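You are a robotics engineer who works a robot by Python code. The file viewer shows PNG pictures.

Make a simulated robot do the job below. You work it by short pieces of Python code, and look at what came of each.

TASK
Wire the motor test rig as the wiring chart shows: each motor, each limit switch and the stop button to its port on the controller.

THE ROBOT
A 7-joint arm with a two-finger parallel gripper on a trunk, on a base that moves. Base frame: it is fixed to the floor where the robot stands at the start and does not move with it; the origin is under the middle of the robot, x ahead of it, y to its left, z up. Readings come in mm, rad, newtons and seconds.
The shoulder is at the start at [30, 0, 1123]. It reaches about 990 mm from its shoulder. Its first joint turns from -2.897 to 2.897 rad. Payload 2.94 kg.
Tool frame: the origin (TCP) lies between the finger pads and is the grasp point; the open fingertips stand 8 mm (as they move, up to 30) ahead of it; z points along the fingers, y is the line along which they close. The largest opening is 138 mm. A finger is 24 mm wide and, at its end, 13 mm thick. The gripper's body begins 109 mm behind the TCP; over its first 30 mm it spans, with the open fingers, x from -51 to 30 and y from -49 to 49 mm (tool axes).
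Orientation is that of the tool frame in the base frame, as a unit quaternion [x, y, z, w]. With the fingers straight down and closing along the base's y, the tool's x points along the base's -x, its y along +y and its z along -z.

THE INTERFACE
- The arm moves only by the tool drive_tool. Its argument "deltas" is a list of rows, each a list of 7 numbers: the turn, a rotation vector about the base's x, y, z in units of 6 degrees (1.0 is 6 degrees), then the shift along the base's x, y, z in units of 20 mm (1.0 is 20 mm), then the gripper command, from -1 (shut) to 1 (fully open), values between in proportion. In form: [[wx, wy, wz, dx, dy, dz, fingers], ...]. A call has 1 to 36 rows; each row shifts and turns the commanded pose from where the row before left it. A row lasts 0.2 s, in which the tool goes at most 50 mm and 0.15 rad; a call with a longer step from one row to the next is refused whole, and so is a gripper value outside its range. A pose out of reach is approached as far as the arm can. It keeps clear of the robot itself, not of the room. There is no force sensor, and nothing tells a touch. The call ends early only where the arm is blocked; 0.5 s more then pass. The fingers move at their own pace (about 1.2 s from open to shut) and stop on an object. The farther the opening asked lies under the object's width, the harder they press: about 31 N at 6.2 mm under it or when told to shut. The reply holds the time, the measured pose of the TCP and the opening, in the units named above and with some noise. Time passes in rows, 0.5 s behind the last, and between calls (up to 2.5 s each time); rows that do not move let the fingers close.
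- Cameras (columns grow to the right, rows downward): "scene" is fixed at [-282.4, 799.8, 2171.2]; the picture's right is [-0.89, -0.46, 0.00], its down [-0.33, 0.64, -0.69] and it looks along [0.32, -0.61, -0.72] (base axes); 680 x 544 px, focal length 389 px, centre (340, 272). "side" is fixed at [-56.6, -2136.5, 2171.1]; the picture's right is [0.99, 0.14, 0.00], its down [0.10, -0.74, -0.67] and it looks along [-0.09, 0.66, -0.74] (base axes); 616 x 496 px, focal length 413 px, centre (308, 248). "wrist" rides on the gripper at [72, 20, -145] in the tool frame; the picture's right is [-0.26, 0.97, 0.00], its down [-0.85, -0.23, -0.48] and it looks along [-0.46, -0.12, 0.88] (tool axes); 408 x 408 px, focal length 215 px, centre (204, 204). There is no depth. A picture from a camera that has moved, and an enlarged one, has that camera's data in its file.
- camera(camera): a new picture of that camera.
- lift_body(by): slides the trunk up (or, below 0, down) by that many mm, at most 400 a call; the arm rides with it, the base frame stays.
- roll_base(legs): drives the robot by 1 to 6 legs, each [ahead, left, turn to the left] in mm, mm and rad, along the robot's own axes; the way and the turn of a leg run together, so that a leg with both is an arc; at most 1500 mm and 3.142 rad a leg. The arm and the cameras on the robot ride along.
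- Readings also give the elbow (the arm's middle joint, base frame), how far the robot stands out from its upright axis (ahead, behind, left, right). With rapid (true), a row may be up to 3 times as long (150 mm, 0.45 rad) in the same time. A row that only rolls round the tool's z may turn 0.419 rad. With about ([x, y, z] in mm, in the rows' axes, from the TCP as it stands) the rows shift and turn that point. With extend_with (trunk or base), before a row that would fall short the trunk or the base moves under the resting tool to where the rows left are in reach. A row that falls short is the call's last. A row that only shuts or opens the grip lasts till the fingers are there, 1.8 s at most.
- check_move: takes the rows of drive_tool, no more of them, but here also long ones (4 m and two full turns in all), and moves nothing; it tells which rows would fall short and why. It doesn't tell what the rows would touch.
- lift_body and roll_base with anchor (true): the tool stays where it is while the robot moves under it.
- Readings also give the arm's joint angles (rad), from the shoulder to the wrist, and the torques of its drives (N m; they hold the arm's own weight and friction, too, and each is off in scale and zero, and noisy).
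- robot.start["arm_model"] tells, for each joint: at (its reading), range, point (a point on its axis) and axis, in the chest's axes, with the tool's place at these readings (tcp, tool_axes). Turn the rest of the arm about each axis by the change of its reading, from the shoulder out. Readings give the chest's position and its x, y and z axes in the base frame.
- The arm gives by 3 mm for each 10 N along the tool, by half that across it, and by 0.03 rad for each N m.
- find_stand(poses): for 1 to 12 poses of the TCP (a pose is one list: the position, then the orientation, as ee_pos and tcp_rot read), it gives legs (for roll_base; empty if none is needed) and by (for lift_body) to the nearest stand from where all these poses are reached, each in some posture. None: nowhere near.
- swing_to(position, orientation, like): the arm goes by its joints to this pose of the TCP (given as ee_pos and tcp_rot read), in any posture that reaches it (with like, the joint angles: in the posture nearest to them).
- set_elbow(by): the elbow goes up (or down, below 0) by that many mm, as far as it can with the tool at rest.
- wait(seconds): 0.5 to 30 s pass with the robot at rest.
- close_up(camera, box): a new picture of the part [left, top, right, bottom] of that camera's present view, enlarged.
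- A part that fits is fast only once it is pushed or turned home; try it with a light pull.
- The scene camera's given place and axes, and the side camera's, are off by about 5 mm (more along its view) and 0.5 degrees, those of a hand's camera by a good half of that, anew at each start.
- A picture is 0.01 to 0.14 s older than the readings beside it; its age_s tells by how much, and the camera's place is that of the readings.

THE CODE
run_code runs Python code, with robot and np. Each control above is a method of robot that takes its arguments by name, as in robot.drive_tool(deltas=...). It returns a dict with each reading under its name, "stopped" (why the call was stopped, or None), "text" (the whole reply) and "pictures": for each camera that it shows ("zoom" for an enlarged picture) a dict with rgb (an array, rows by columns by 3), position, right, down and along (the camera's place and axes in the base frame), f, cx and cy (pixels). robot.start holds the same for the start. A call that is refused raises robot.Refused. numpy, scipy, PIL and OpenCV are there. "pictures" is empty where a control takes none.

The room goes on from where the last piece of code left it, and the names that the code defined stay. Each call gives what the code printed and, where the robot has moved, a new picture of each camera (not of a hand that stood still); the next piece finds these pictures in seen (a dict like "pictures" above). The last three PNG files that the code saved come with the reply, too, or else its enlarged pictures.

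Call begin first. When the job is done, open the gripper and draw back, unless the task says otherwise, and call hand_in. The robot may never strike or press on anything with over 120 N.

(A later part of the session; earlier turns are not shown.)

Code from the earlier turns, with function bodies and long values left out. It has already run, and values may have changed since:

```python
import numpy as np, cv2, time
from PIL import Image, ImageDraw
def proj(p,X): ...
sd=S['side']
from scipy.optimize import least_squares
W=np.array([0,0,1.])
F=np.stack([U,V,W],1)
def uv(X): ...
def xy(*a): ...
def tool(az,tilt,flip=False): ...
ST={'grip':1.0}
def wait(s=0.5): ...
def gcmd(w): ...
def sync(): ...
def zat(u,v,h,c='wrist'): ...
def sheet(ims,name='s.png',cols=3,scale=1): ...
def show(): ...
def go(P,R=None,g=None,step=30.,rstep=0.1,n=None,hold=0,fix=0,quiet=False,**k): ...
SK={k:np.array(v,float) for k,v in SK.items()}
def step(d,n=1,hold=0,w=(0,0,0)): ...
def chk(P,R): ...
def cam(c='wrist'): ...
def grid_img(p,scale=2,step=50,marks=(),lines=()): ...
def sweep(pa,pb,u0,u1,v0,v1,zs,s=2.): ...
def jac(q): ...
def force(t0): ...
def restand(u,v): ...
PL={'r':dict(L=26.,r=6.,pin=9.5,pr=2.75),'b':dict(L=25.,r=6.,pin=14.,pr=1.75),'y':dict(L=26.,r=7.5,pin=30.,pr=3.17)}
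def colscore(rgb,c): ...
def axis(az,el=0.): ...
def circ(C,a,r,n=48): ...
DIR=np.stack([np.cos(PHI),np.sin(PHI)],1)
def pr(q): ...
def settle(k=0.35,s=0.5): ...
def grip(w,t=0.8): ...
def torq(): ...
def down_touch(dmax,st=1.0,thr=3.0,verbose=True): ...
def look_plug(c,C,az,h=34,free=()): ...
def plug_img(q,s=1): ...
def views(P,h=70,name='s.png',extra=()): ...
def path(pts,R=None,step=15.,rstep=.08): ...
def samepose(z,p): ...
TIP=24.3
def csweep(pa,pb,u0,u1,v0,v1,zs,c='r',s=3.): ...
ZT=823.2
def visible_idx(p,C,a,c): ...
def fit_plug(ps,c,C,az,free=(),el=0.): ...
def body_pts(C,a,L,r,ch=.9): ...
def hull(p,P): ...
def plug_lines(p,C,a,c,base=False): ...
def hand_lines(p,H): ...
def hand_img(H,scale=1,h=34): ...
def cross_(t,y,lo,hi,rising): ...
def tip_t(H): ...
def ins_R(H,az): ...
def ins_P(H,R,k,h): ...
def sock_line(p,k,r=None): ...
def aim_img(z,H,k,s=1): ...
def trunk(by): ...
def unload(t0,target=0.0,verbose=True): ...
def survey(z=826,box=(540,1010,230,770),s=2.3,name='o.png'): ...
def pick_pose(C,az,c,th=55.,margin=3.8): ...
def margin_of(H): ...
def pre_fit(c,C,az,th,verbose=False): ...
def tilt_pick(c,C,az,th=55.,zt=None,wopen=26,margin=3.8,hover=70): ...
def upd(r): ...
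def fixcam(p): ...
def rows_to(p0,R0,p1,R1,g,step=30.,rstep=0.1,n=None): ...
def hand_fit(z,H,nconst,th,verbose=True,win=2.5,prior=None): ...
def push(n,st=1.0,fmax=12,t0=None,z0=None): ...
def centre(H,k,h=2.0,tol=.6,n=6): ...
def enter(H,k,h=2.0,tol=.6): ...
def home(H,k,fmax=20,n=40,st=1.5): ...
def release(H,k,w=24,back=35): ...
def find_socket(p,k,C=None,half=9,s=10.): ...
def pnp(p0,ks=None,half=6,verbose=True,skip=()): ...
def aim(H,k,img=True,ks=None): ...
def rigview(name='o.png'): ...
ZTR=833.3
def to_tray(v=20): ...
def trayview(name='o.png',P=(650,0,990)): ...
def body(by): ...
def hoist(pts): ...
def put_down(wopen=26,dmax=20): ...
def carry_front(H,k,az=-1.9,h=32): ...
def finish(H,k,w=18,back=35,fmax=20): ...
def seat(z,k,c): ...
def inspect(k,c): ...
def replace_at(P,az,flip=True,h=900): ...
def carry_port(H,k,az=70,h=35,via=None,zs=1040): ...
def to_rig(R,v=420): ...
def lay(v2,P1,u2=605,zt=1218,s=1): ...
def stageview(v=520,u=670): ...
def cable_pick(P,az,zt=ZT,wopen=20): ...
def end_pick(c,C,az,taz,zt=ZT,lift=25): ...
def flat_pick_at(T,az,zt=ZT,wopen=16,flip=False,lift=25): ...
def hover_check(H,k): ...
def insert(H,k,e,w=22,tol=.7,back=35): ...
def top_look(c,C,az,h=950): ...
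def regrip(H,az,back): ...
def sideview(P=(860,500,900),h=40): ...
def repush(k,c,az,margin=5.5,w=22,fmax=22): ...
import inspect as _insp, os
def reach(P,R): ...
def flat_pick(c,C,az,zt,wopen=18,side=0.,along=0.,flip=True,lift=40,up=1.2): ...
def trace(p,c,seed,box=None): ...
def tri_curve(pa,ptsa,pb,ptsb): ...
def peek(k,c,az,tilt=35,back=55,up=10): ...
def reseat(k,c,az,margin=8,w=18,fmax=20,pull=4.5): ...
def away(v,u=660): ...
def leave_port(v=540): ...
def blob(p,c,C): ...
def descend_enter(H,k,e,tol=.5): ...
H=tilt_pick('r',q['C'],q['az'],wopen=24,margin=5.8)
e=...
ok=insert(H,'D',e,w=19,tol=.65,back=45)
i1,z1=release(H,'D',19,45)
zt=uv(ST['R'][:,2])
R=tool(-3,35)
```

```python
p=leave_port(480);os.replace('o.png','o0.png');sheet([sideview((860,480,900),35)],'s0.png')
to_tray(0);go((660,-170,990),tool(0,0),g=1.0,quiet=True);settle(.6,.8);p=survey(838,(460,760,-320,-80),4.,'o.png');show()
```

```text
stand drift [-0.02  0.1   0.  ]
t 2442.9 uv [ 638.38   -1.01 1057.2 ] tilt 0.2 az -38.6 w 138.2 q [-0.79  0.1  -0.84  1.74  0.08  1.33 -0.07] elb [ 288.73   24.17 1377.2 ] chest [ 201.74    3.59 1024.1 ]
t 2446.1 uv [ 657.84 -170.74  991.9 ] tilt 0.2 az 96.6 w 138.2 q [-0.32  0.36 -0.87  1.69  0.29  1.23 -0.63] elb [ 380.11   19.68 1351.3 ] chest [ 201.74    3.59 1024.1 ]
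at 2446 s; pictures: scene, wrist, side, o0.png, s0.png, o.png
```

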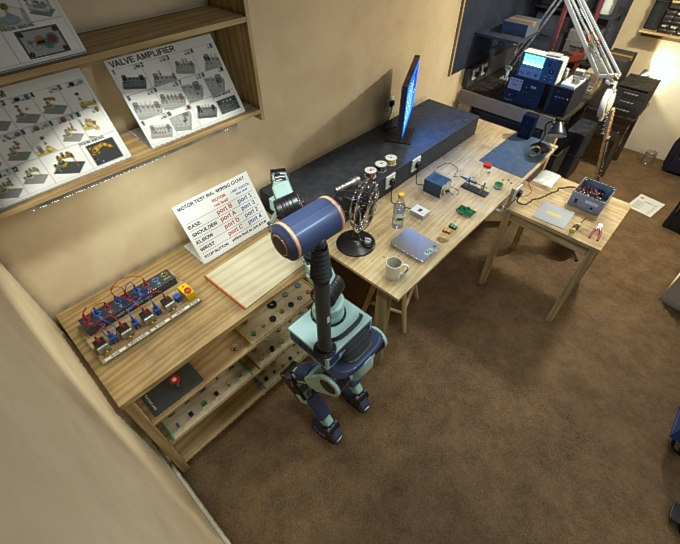

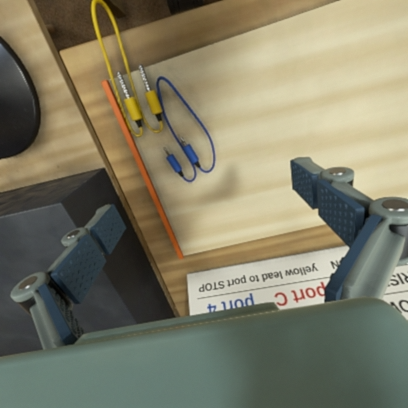

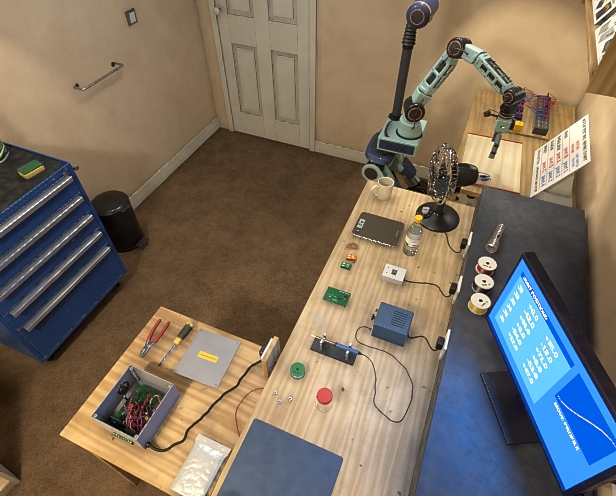

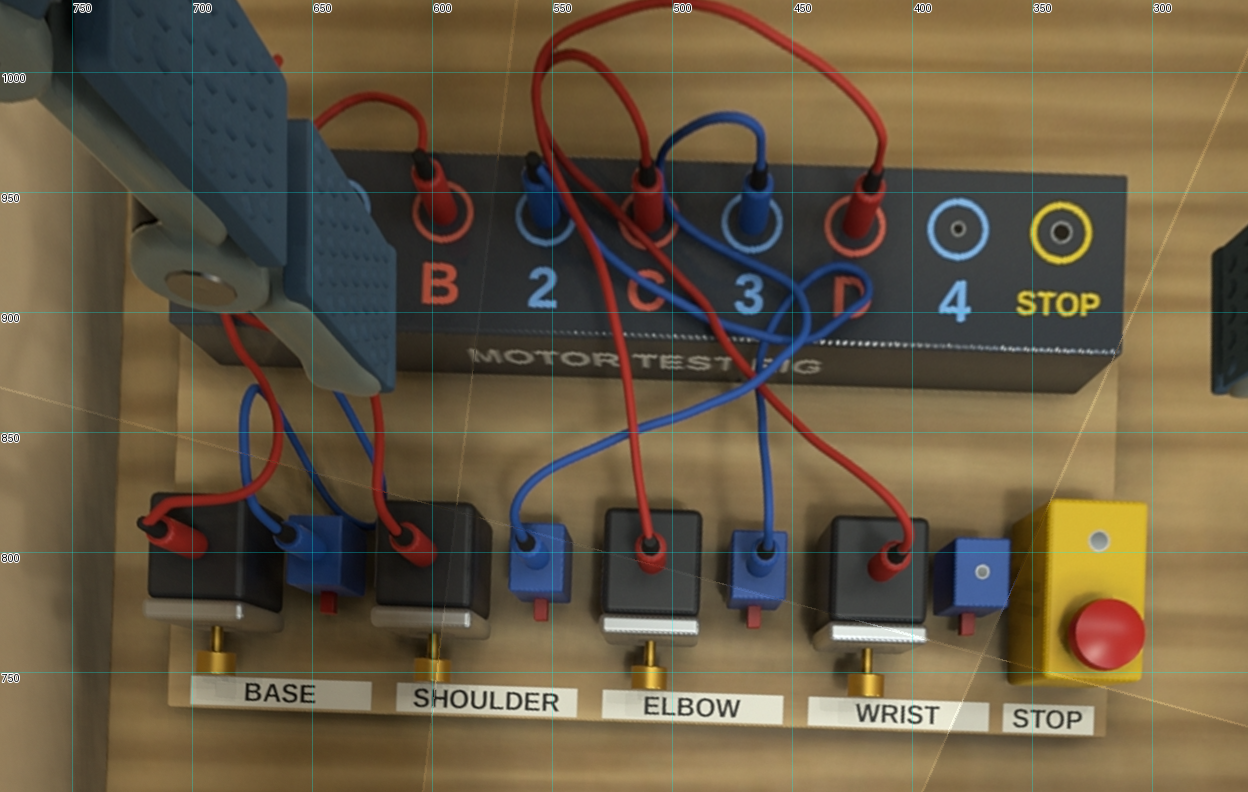

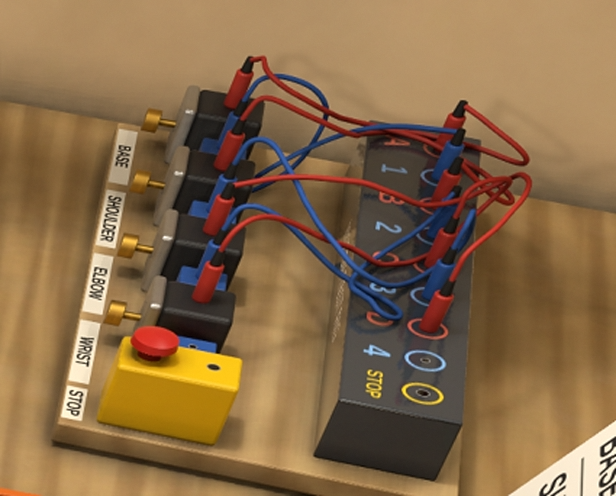

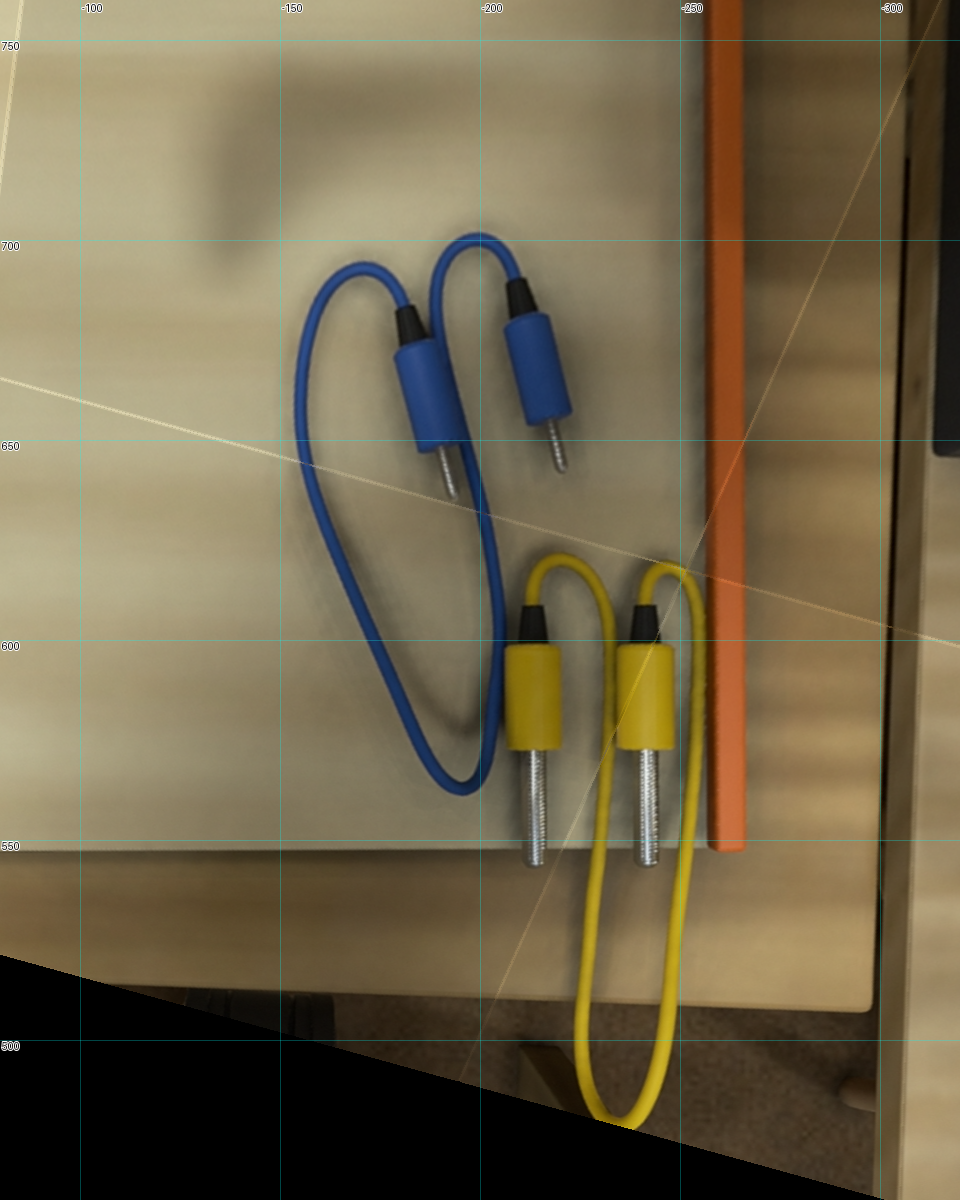

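```python
go((665,-200,960),tool(12,0),g=gcmd(30),quiet=True)
ok=flat_pick('b',(668,-214),-168,ZTR,wopen=17,side=1.2,flip=True);print(ok);os.replace('s.png','s0.png')
if ok: hoist([(670,-190,960),(670,-140,1170)])
```

```text
{'u': 668.0, 'v': -214.92, 'z': 839.3, 'az': -165.73, 'el': 0.0, 'L': 26.0, 'r': 5.8, 'rms': 0.48}
 touch True z 857.2 -> 857.2 (plan 857.6) [ 0.37 -0.3  -4.82]
 width 12.0 12.0
True
t 2474.7 uv [ 668.22 -141.62 1289.3 ] tilt 0.0 az 0.0 w 12.0 q [-0.28  0.33 -0.86  1.13  0.26  1.78 -0.76] elb [ 371.21   14.77 1455.6 ] chest [ 201.85    3.11 1122.3 ]
at 2475 s; pictures: scene, wrist, side, s0.png, s.png
```

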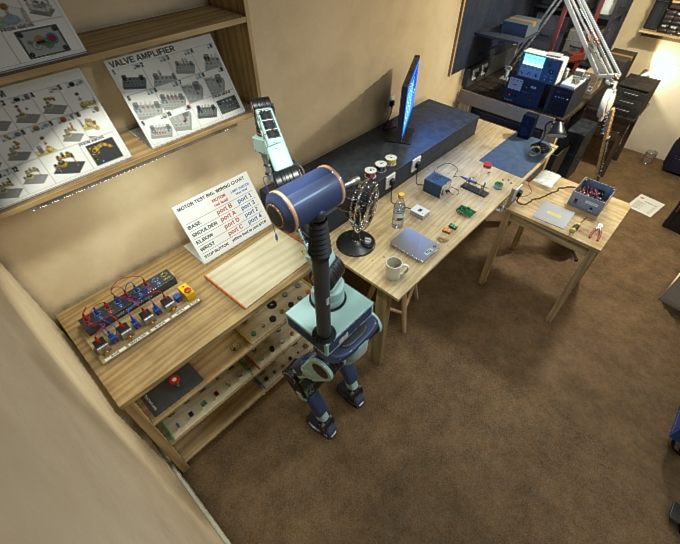

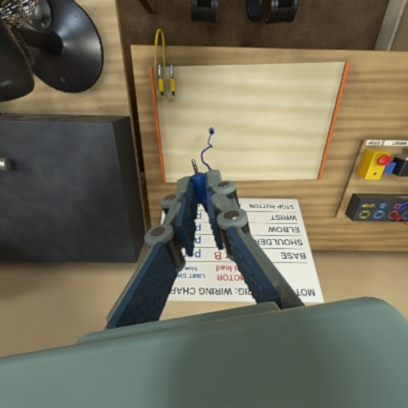

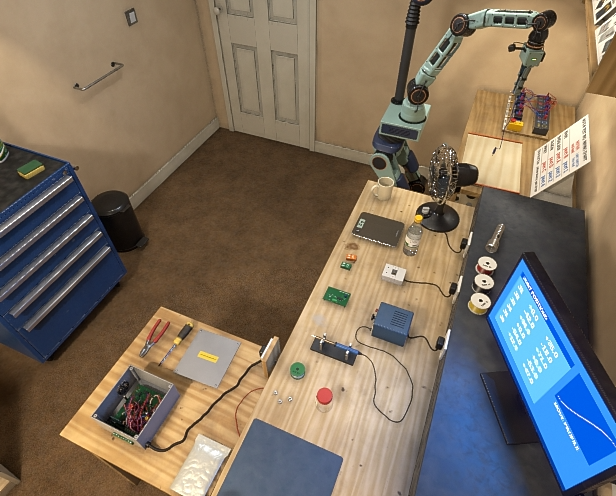

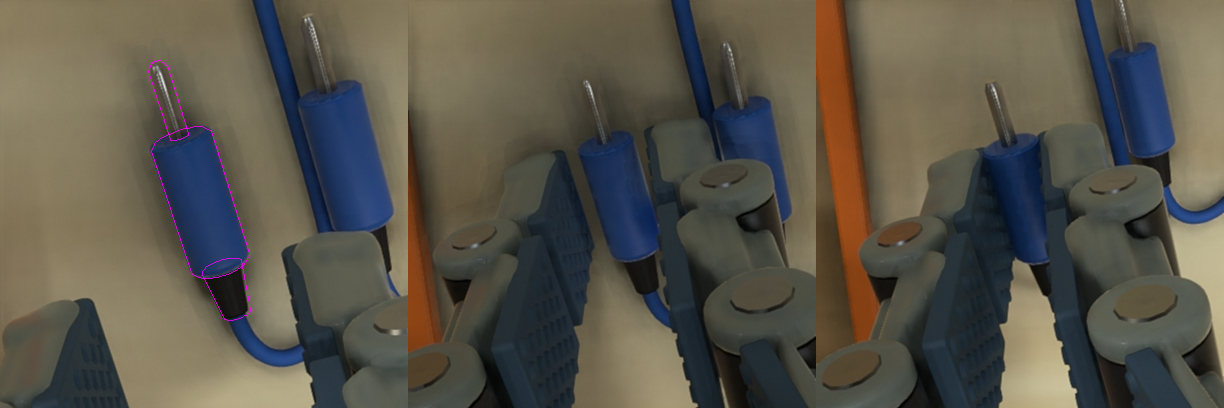

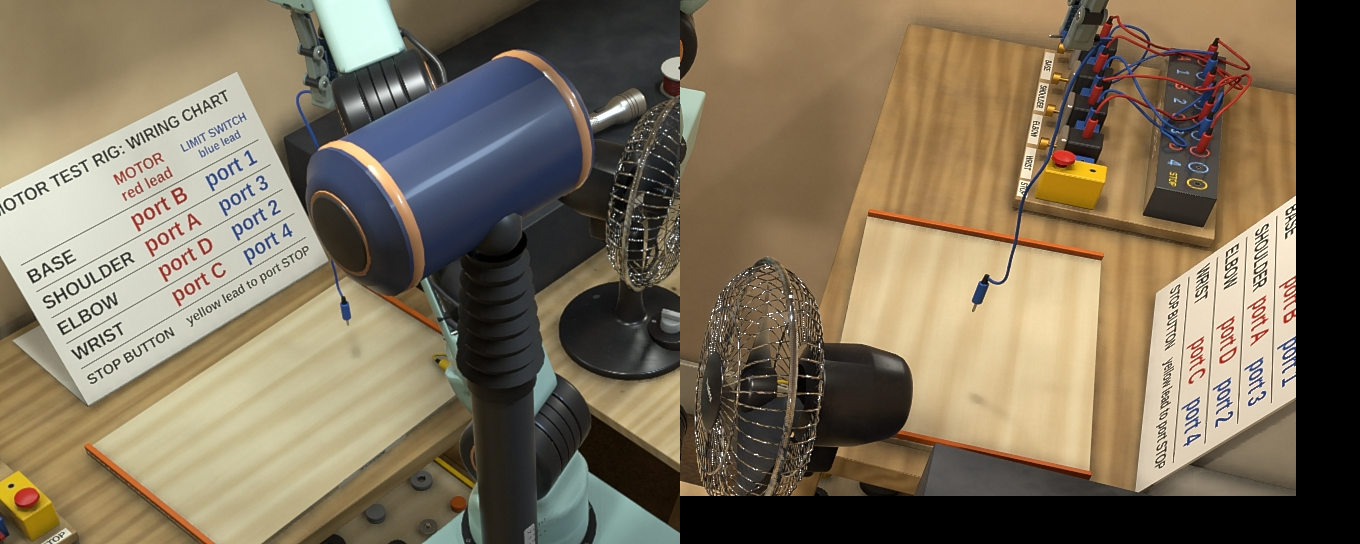

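```python
to_rig(tool(-90,0),v=400);lay(350,(630,600),u2=615);p=stageview(470)
```

```text
stand drift [0. 0. 0.]
t 2487.6 uv [ 613.06  394.83 1289.9 ] tilt 0.2 az -172.8 w 12.0 q [-0.94  0.05 -0.97  1.41  0.04  1.71  1.53] elb [ 272.85  402.21 1480.9 ] chest [ 197.53  388.65 1122.9 ]
 down True [630.11 598.84 847.8 ]
at 2530 s; pictures: scene, wrist, side, o.png
```

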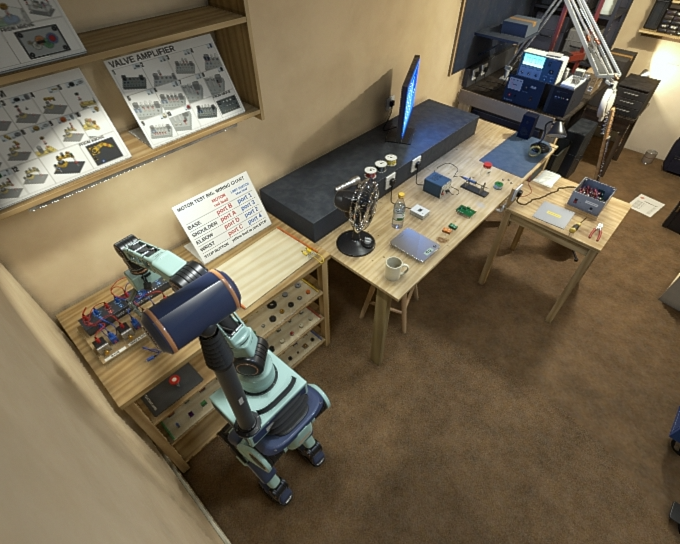

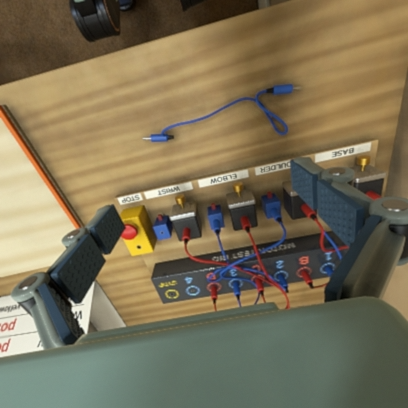

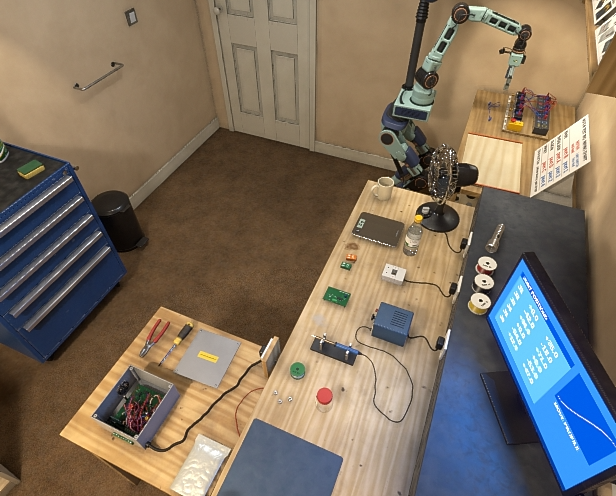

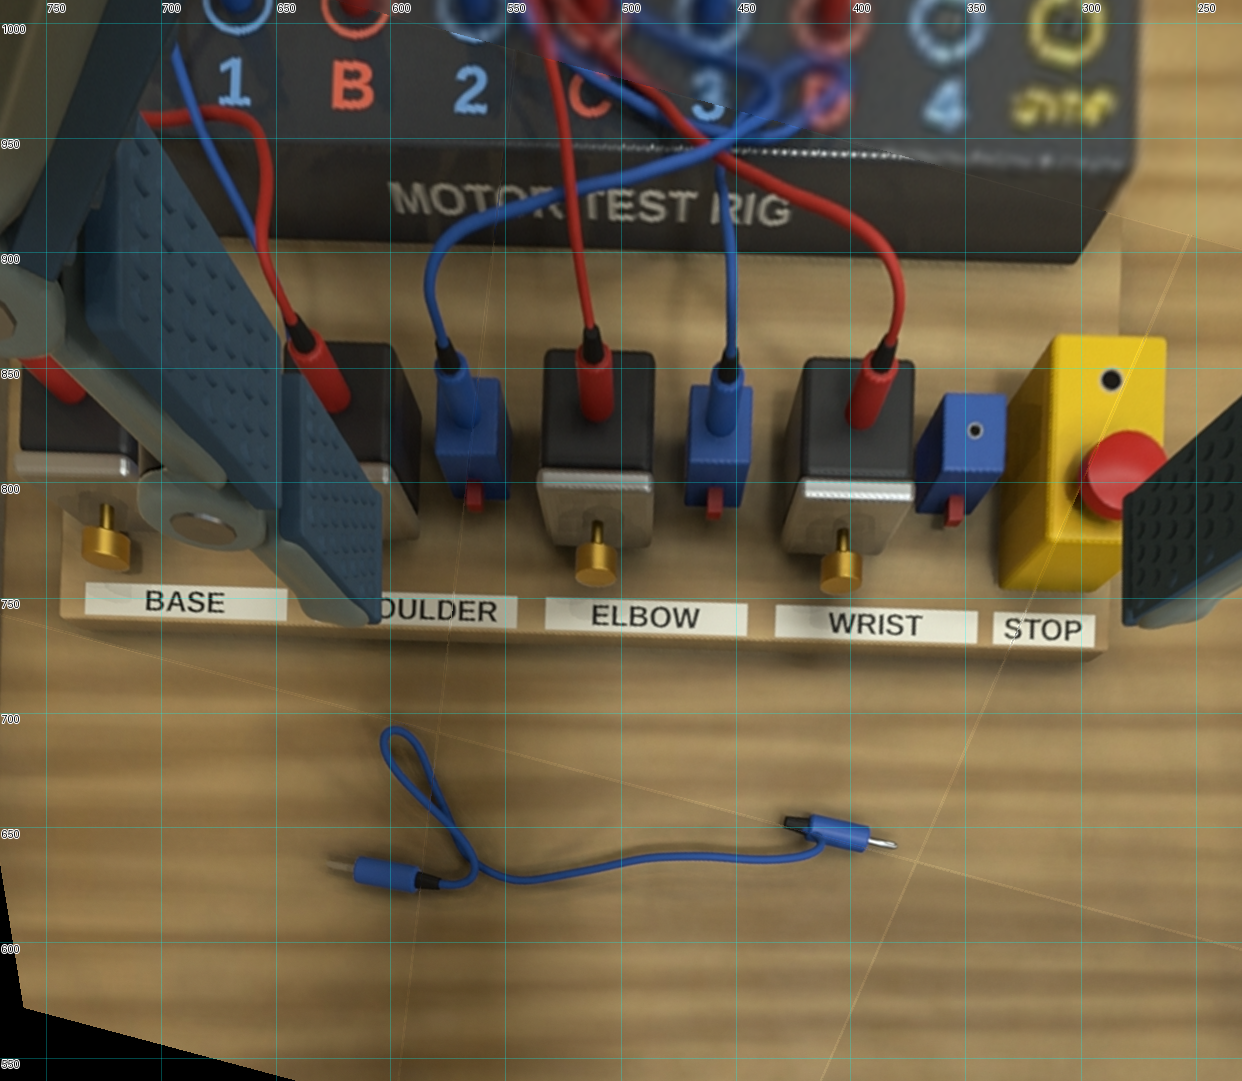

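```python
go((640,330,1000),tool(90,0),g=gcmd(12),quiet=True);settle(s=1.)
p=cam();z=zat(*proj(sd,p['tcp']+[0,0,40]),51,'side')
# rectify onto the tool's y-z plane at x=+12 (the face toward the side camera)
def plane_img(z,O,ex,ey,x0,x1,y0,y1,s=5,grid=10):
    xx,yy=np.meshgrid(np.arange(x0,x1,1/s),np.arange(y0,y1,1/s));X=O+xx[...,None]*ex+yy[...,None]*ey
    m=(proj(z,X)-.5).astype(np.float32);im=Image.fromarray(cv2.remap(np.ascontiguousarray(z['rgb']),m[...,0],m[...,1],cv2.INTER_CUBIC));d=ImageDraw.Draw(im,'RGBA')
    for a in range(int(np.ceil(x0/grid))*grid,x1,grid): d.line([((a-x0)*s,0),((a-x0)*s,im.height)],fill=(0,255,255,70));d.text(((a-x0)*s+2,2),str(a),fill=(255,255,0,255))
    for a in range(int(np.ceil(y0/grid))*grid,y1,grid): d.line([(0,(a-y0)*s),(im.width,(a-y0)*s)],fill=(0,255,255,70));d.text((2,(a-y0)*s),str(a),fill=(255,255,0,255))
    return im
Rt=p['Rt'];a=plane_img(z,p['tcp']+Rt[:,0]*12,Rt[:,1],Rt[:,2],-70,70,-110,50)
b=plane_img(p,p['tcp']+Rt[:,0]*12,Rt[:,1],Rt[:,2],-70,70,-110,50)
sheet([a,b],cols=2)
```

```text
at 2534 s; pictures: scene, wrist, side, s.png
```

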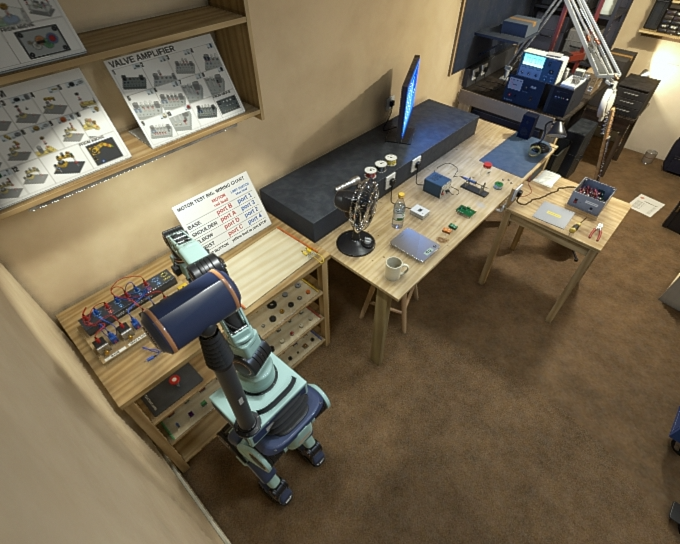

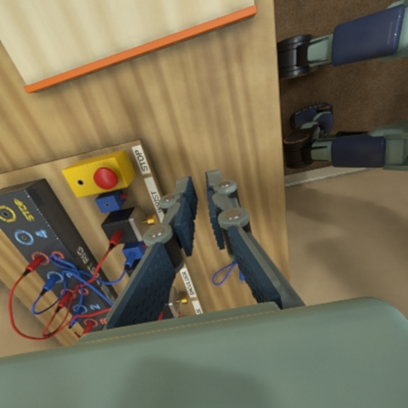

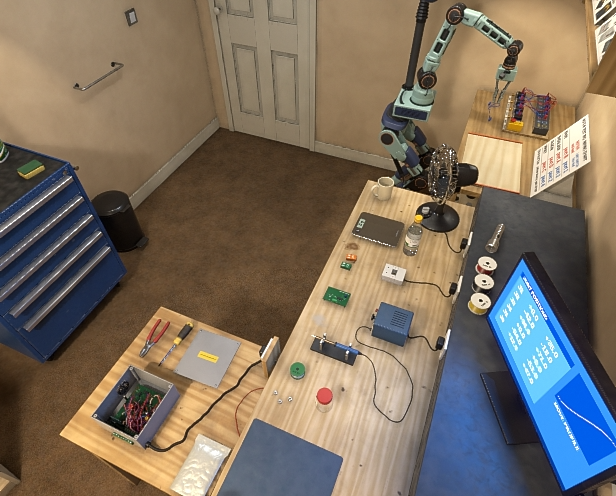

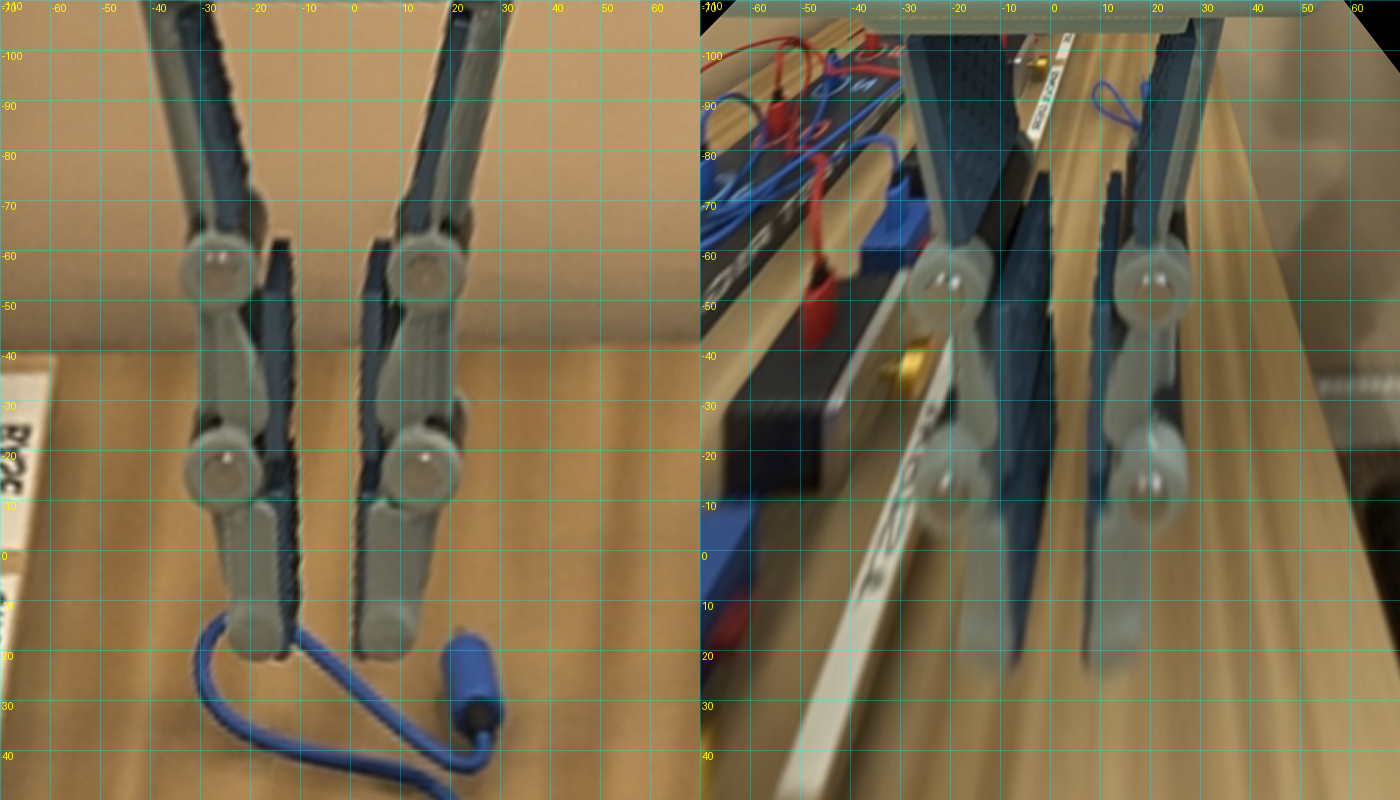

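```python
BT=[]
def btn_view():
    p=pnp(cam(),verbose=False);print('n',p['n'],p['rms']);z=samepose(zat(*proj(p,xy(766,322,893)),34),p);BT.append(z);return z
btn_view()
go((720,350,980),tool(0,45),step=15,quiet=True);settle(s=.8);btn_view()
go((690,335,950),tool(0,55),step=15,quiet=True);settle(s=.8);btn_view()
def btn_pts(x):
    u,v,z0,h,r,hd=x;C=np.array([u,v,z0]);P=[circ(C,W,r),circ(C+W*h,W,r)]
    for f in (.8,.55,.3,0.01): P.append(circ(C+W*(h+hd*(1-f*f)),W,r*f))
    return np.vstack(P)
sups=[]
for z in BT:
    m=(colscore(z['rgb'],'r')>.35).astype(np.uint8);m=cv2.morphologyEx(m,cv2.MORPH_CLOSE,np.ones((15,15),np.uint8));n,lab,st,cen=cv2.connectedComponentsWithStats(m);i=1+np.argmax(st[1:,4]);yy,xx=np.nonzero(lab==i);sups.append((np.stack([xx+.5,yy+.5],1)@DIR.T).max(0)+.5)
s=least_squares(lambda x:np.concatenate([(proj(z,btn_pts(x)@F.T)@DIR.T).max(0)-sp for z,sp in zip(BT,sups)]),[766,322,892,3,14,3],loss='soft_l1');print(s.x,np.sqrt(np.mean(s.fun**2)))
BTN=s.x;sheet([grid_img(z,1,0,lines=[hull(z,btn_pts(s.x)@F.T)]) for z in BT]);show()
```

```text
n 5 0.012491304383406338
n 2 0.008919896510890906
n 2 0.006251595084144967
[763.56 322.58 889.84   7.29  13.89   3.11] 3.1875433143207084
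t 2542.0 uv [696.22 338.15 953.19] tilt 53.5 az -0.4 w 12.1 q [-1.34 -0.27 -1.44  2.56  0.3  -0.33 -0.56] elb [ 238.46  291.42 1373.9 ] chest [ 197.81  390.05 1023.2 ]
at 2542 s; pictures: scene, wrist, side, s.png
```

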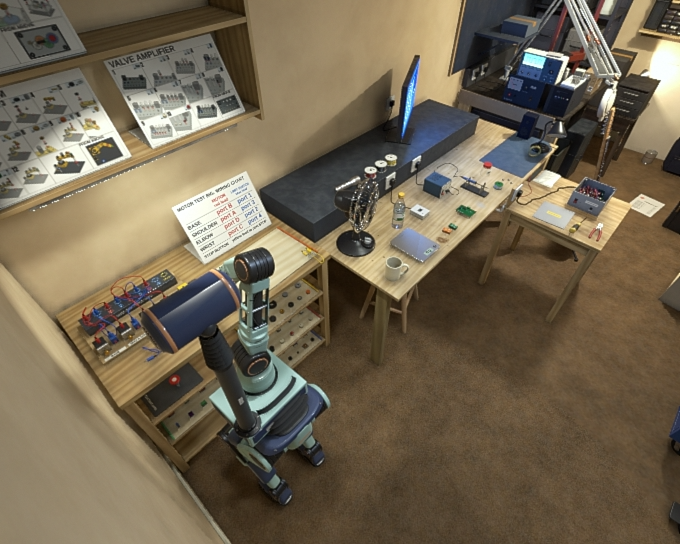

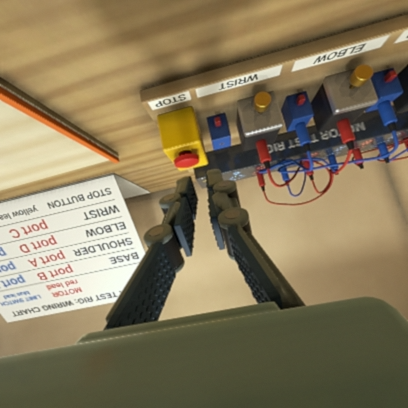

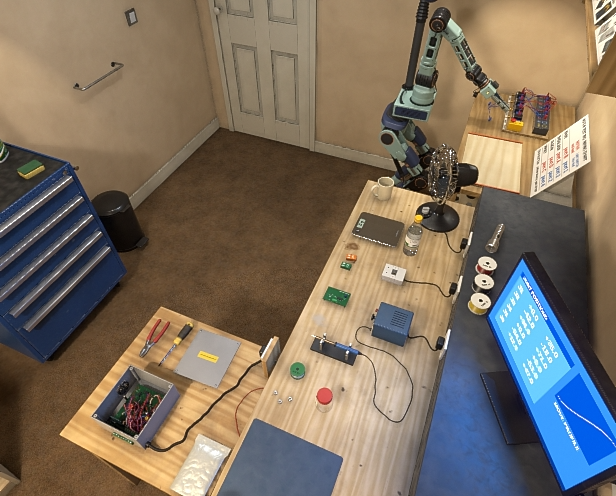

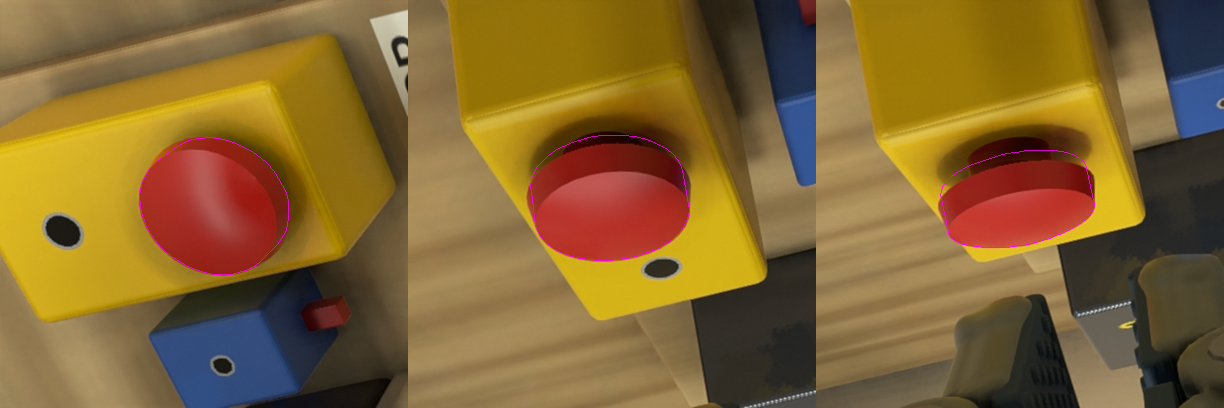

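```python
def finger_pts(w):
    P=[];o=(w-12)/2
    prof=[(19,24.3),(19.5,15),(22,-6),(27,-40),(29,-53)]
    for sgn in (1,-1):
        for x in np.linspace(-12,12,7):
            for t in np.linspace(0,4,41):
                y=np.interp(t,range(5),[a for a,b in prof]);zz=np.interp(t,range(5),[b for a,b in prof])
                for yy in np.linspace(6,y,5): P.append((x,sgn*(yy+o),zz))
        for x in np.linspace(-14,14,5):
            for cy,cz in ((20.3,-13),(20.5,-53)):
                for a in np.arange(0,6.28,.3): P.append((x,sgn*(cy+o+8.3*np.cos(a)),cz+8.3*np.sin(a)))
    return np.array(P)
def clear(H,k,az,w,h=None):
    R=ins_R(H,az);T=ins_P(H,R,k,-PL[H['c']]['pin'] if h is None else h);X=T+finger_pts(w)@(F.T@R).T
    cyl=lambda c,r,top:np.hypot(np.clip(np.hypot(*(X[:,:2]-c).T)-r,0,None),np.clip(X[:,2]-top,0,None)).min()
    box=lambda lo,hi:np.linalg.norm(np.clip(np.maximum(np.array(lo)-X,X-np.array(hi)),0,None),axis=1).min()
    return dict(button=round(cyl(BTN[:2],14,900.3),1),stopbox=round(box((745,303,840),(820,340,884.8)),1),mWplug=round(cyl(SK['mW'][:2],5.8,921),1),mW=round(box((768,391,840),(814,432,884)),1),lWplug=round(cyl(SK['lW'][:2],5.8,912),1))
Hb=dict(H);Hb['c']='b'
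for az in (0,-8,-15): print(az,clear(Hb,'lW',az,12),clear(Hb,'lW',az,18))
go((690,380,1030),tool(0,0),step=15,quiet=True);sync()
go((640,570,1010),tool(-60,0),g=gcmd(60),quiet=True);settle(.7);show()
q=top_look('b',(630,602),78)
P,R=pick_pose(q['C'],q['az'],'b');print(chk(P+[0,0,70],R)['text'][:300])
H=tilt_pick('b',q['C'],q['az'],wopen=24,margin=5);show()
```

```text
0 {'button': np.float64(3.7), 'stopbox': np.float64(6.1), 'mWplug': np.float64(16.2), 'mW': np.float64(5.9), 'lWplug': np.float64(0.2)} {'button': np.float64(1.6), 'stopbox': np.float64(3.1), 'mWplug': np.float64(13.9), 'mW': np.float64(2.9), 'lWplug': np.float64(3.2)}
-8 {'button': np.float64(9.1), 'stopbox': np.float64(7.2), 'mWplug': np.float64(12.7), 'mW': np.float64(3.3), 'lWplug': np.float64(0.2)} {'button': np.float64(6.9), 'stopbox': np.float64(4.3), 'mWplug': np.float64(9.9), 'mW': np.float64(0.4), 'lWplug': np.float64(3.2)}
-15 {'button': np.float64(12.8), 'stopbox': np.float64(7.8), 'mWplug': np.float64(10.2), 'mW': np.float64(1.5), 'lWplug': np.float64(0.2)} {'button': np.float64(10.7), 'stopbox': np.float64(5.0), 'mWplug': np.float64(7.3), 'mW': np.float64(0.0), 'lWplug': np.float64(3.2)}
t 2548.1 uv [ 640.59  571.44 1011.2 ] tilt 0.2 az 156.7 w 59.8 q [-0.62  0.22 -0.25  1.69  0.06  1.24  1.41] elb [ 322.4   444.24 1367.5 ] chest [ 197.81  390.05 1023.2 ]
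{'u': 629.15, 'v': 600.51, 'z': 829.2, 'az': 79.74, 'el': 0.0, 'L': 26.0, 'r': 5.8, 'rms': 0.46}
every row is in reach
 hover: daz 0.3 shift [ 1.55 -0.18  0.  ] rms 0.49
 down: hit True z 848.7 (plan 847.2) along 0.6 side 0.9 pitch 0.2
 width 11.9 n by touch -17.7 by pose -19.8
 hand C [-3.96  0.   28.81] pitch -4.8 res [ 0.02 -0.02 -0.  ] edge [12.   5.6  0.2] wt [1. 1. 0.]
 margin 8.9
t 2567.5 uv [627.36 583.43 878.25] tilt 55.3 az 79.8 w 11.9 q [-0.1   0.44 -0.2   2.28  1.42  1.06  0.51] elb [ 411.46  399.7  1335.8 ] chest [ 197.81  390.05 1023.2 ]
at 2568 s; pictures: scene, wrist, side, s.png
```

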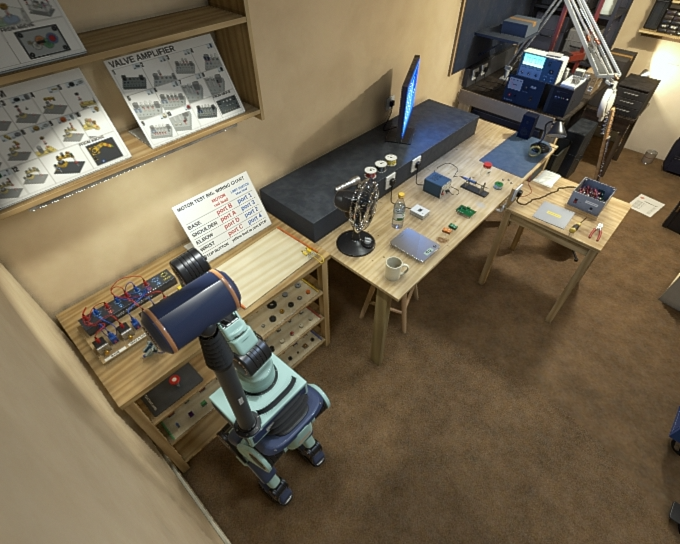

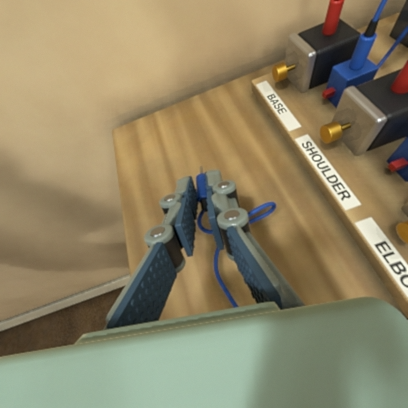

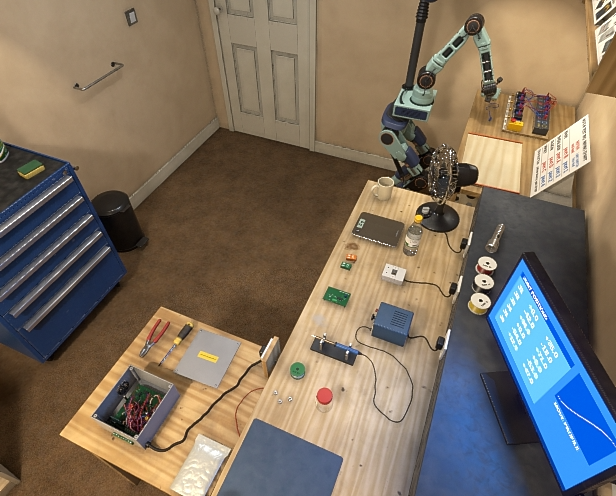

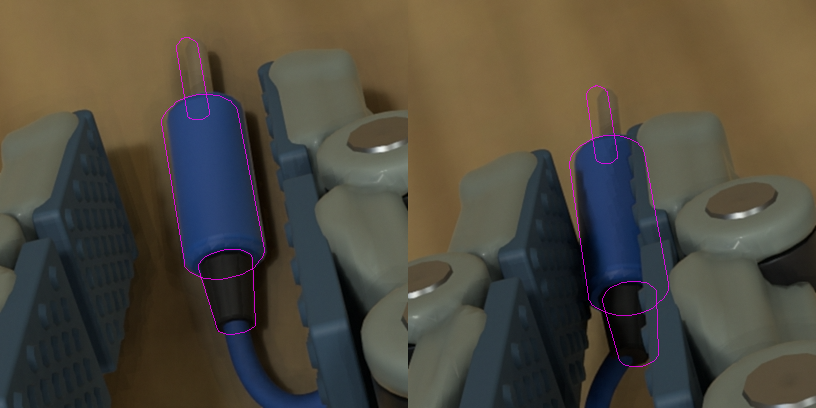

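```python
path([(628,620,880)],step=8);wait(.5)
step((0,0,-23),n=3);wait(.5);hit,f=down_touch(12,verbose=False);print(hit,uv(ST['p']));step((0,0,1.5));grip(26,.8);step((0,0,40),n=4);settle()
go((630,630,980),tool(80,0,True),g=gcmd(60),step=20,quiet=True);settle(s=.8);p=survey(826,(540,760,330,740),2.6)
```

```text
True [628.51 619.4  847.36]
at 2589 s; pictures: scene, wrist, side, o.png
```

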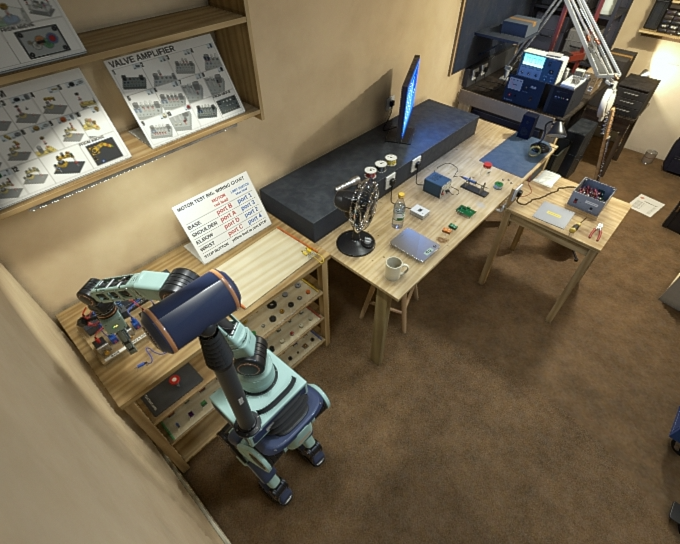

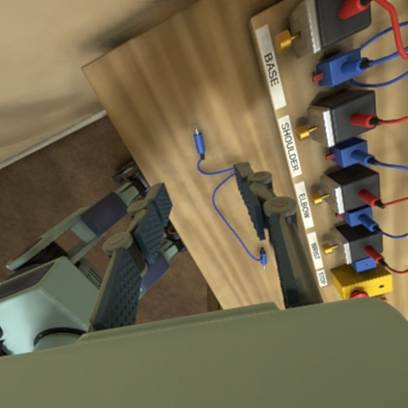

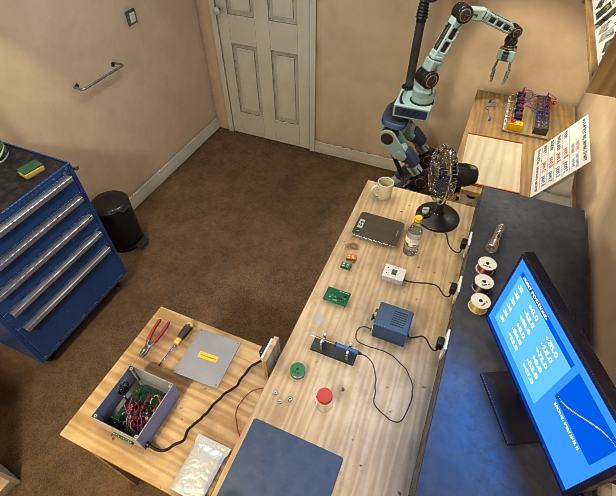

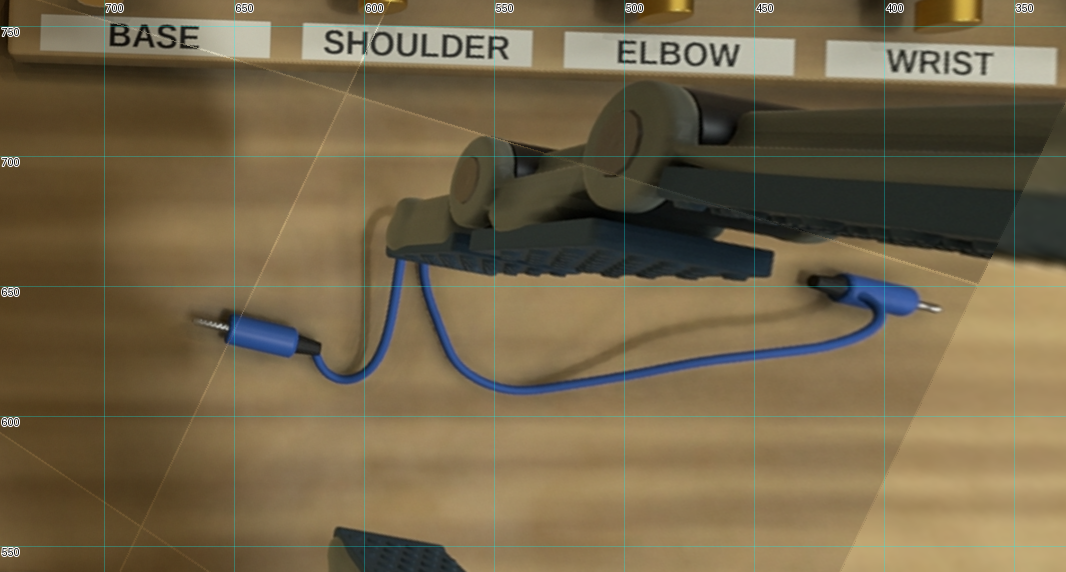

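```python
def tilt_pick(c,C,az,th=55.,zt=None,wopen=26,margin=3.8,hover=70,up=1.0):
    d=PL[c];C=np.array([C[0],C[1],(zt or ZT)+d['r']+.2]);P,R=pick_pose(C,az,c,th,margin);t_=np.radians(th);a0=np.array([np.cos(t_),0,np.sin(t_)])
    want=np.array([12,0,TIP])@a0+margin-d['L']/2
    r=go(P+[0,0,hover],R,g=gcmd(wopen),step=20,quiet=True)
    if r['stopped']: return None
    settle();go(P+[0,0,16],R,step=10,quiet=True);settle()
    H=pre_fit(c,C,az,th);q=H['q'];daz=(q['az']-az+180)%360-180
    sh=uv(ST['R']@(a0*(H['C']@a0-want)+np.array([0,H['C'][1],0])));print(' hover: daz %.1f shift'%daz,sh,'rms %.2f'%q['rms'])
    if np.linalg.norm(sh)>7 or abs(daz)>8: sheet([plug_img(q)]);print(' plug not where expected');return None
    step([sh[0],sh[1],P[2]+4-uv(q['im']['tcp'])[2]],n=2);wait(.5)
    for tr in range(3):
        hit,f=down_touch(10,thr=3.8,verbose=False);step((0,0,up));wait(.5)
        H=pre_fit(c,C,az,th);ea=H['C']@a0-want;print(' down: hit',hit,'z %.1f (plan %.1f) along %.1f side %.1f pitch %.1f'%(uv(ST['p'])[2],P[2],ea,H['C'][1],np.degrees(np.arcsin(H['a']@[np.sin(t_),0,-np.cos(t_)]))))
        if abs(ea)<1.3 and abs(H['C'][1])<2.5: break
        if tr<2: sh=uv(ST['R']@(a0*ea+np.array([0,H['C'][1],0])));step((0,0,3));step([sh[0],sh[1],0]);wait(.5)
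    im0=grid_img(H['q']['im'],1,0,lines=hand_lines(H['q']['im'],H))
    w=grip(0,1.0);H['C'][1]=0
    n=d['r']+.3+(np.array([-12,0,TIP])@[np.sin(t_),0,-np.cos(t_)]) if hit else H['n']
    print(' width',w,'n by touch %.1f by pose %.1f'%(n,H['n']));n=.7*H['n']+.3*(-19.2 if c!='y' else -19.2+d['r']-5.8)
    step((0,0,30),n=3);wait(.5);z,_=hand_img(H);H=hand_fit(z,H,n,th);print(' margin %.1f'%margin_of(H))
    sheet([im0,grid_img(z,1,0,lines=hand_lines(z,H))]);return H
q=top_look('b',(631,640),78)
H=tilt_pick('b',q['C'],q['az'],wopen=22,margin=3.8);show()
```

```text
{'u': 630.59, 'v': 640.62, 'z': 829.2, 'az': 77.16, 'el': 0.0, 'L': 26.0, 'r': 5.8, 'rms': 0.48}
 hover: daz 0.6 shift [ 0.23 -1.02 -0.  ] rms 0.49
 down: hit True z 847.4 (plan 847.2) along -1.2 side -0.3 pitch 0.5
 width 12.2 n by touch -17.7 by pose -18.3
 hand C [-5.22  0.   24.86] pitch 0.6 res [ 0.01 -0.11  0.2 ] edge [12.6  6.   2. ] wt [1.  1.  0.5]
 margin 3.4
t 2605.4 uv [625.56 621.63 876.44] tilt 55.2 az 77.3 w 12.2 q [-0.15  0.43 -0.12  2.31  1.55  0.96  0.51] elb [ 405.27  409.21 1338.2 ] chest [ 197.81  390.05 1023.6 ]
at 2605 s; pictures: scene, wrist, side, s.png
```

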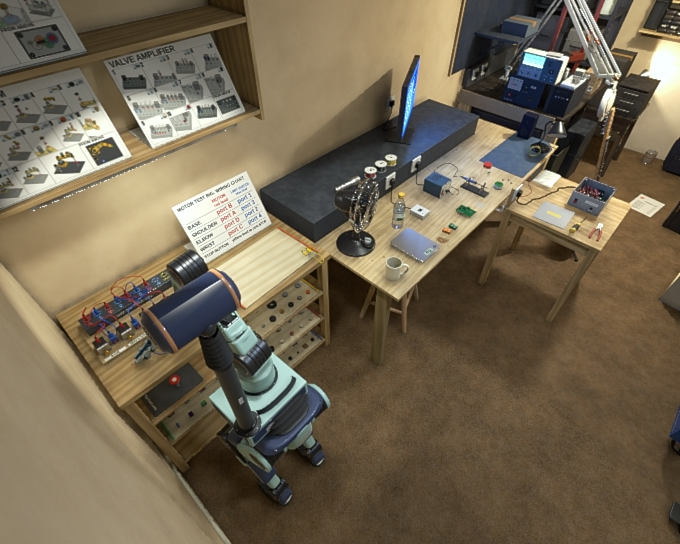

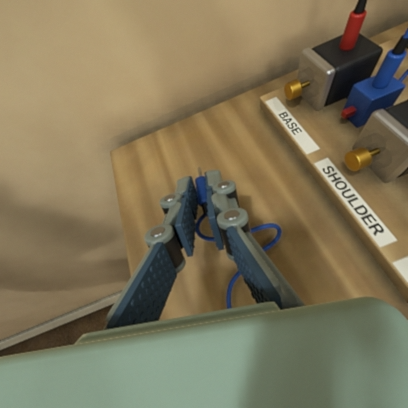

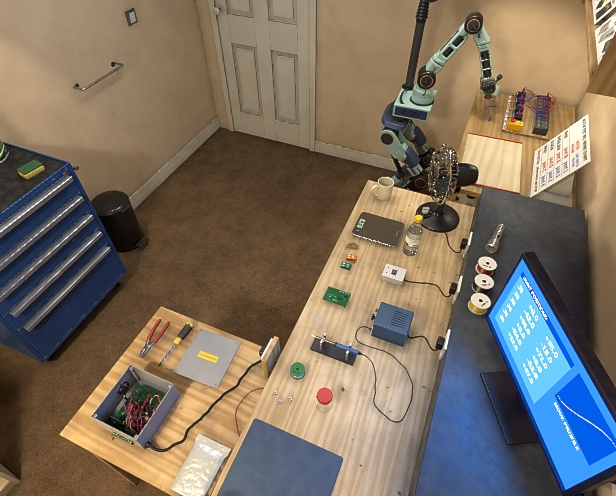

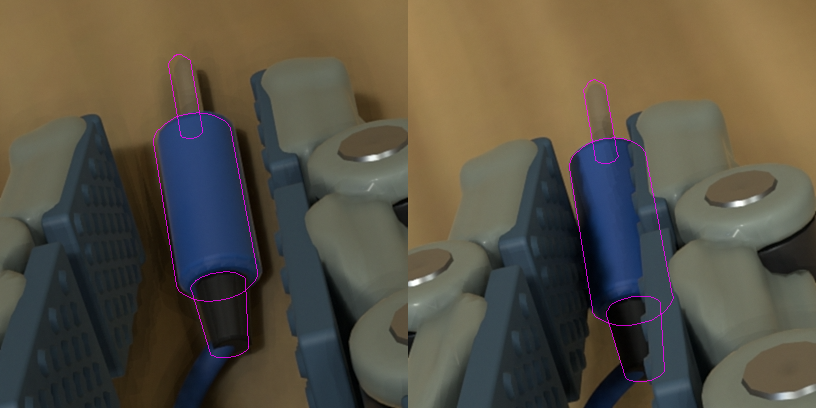

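```python
for az in (-4,-6): print(az,clear(H,'lW',az,12),clear(H,'lW',az,16.5))
e=carry_front(H,'lW',az=-6,h=38)
```

```text
-4 {'button': np.float64(5.9), 'stopbox': np.float64(6.8), 'mWplug': np.float64(14.4), 'mW': np.float64(4.5), 'lWplug': np.float64(0.2)} {'button': np.float64(4.0), 'stopbox': np.float64(4.6), 'mWplug': np.float64(12.4), 'mW': np.float64(2.3), 'lWplug': np.float64(2.5)}
-6 {'button': np.float64(7.4), 'stopbox': np.float64(6.9), 'mWplug': np.float64(13.5), 'mW': np.float64(3.8), 'lWplug': np.float64(0.2)} {'button': np.float64(5.5), 'stopbox': np.float64(4.7), 'mWplug': np.float64(11.5), 'mW': np.float64(1.7), 'lWplug': np.float64(2.5)}
t 2616.9 uv [775.38 367.32 955.71] tilt 35.7 az -6.4 w 12.2 q [-0.15  0.18 -0.18  2.08 -0.1   0.27  0.18] elb [ 322.39  398.47 1370.5 ] chest [ 197.81  390.05 1023.6 ]
 tip-socket [ 0.18 -0.07 38.93] lean [ 0.  -0.2] n 3 rms 0.01
 hand C [-5.23  0.   24.84] pitch 1.2 res [-0.  0. -0.] edge [8.5 8.8 0.2] wt [1. 1. 0.]
at 2617 s; pictures: scene, wrist, side, s.png
```

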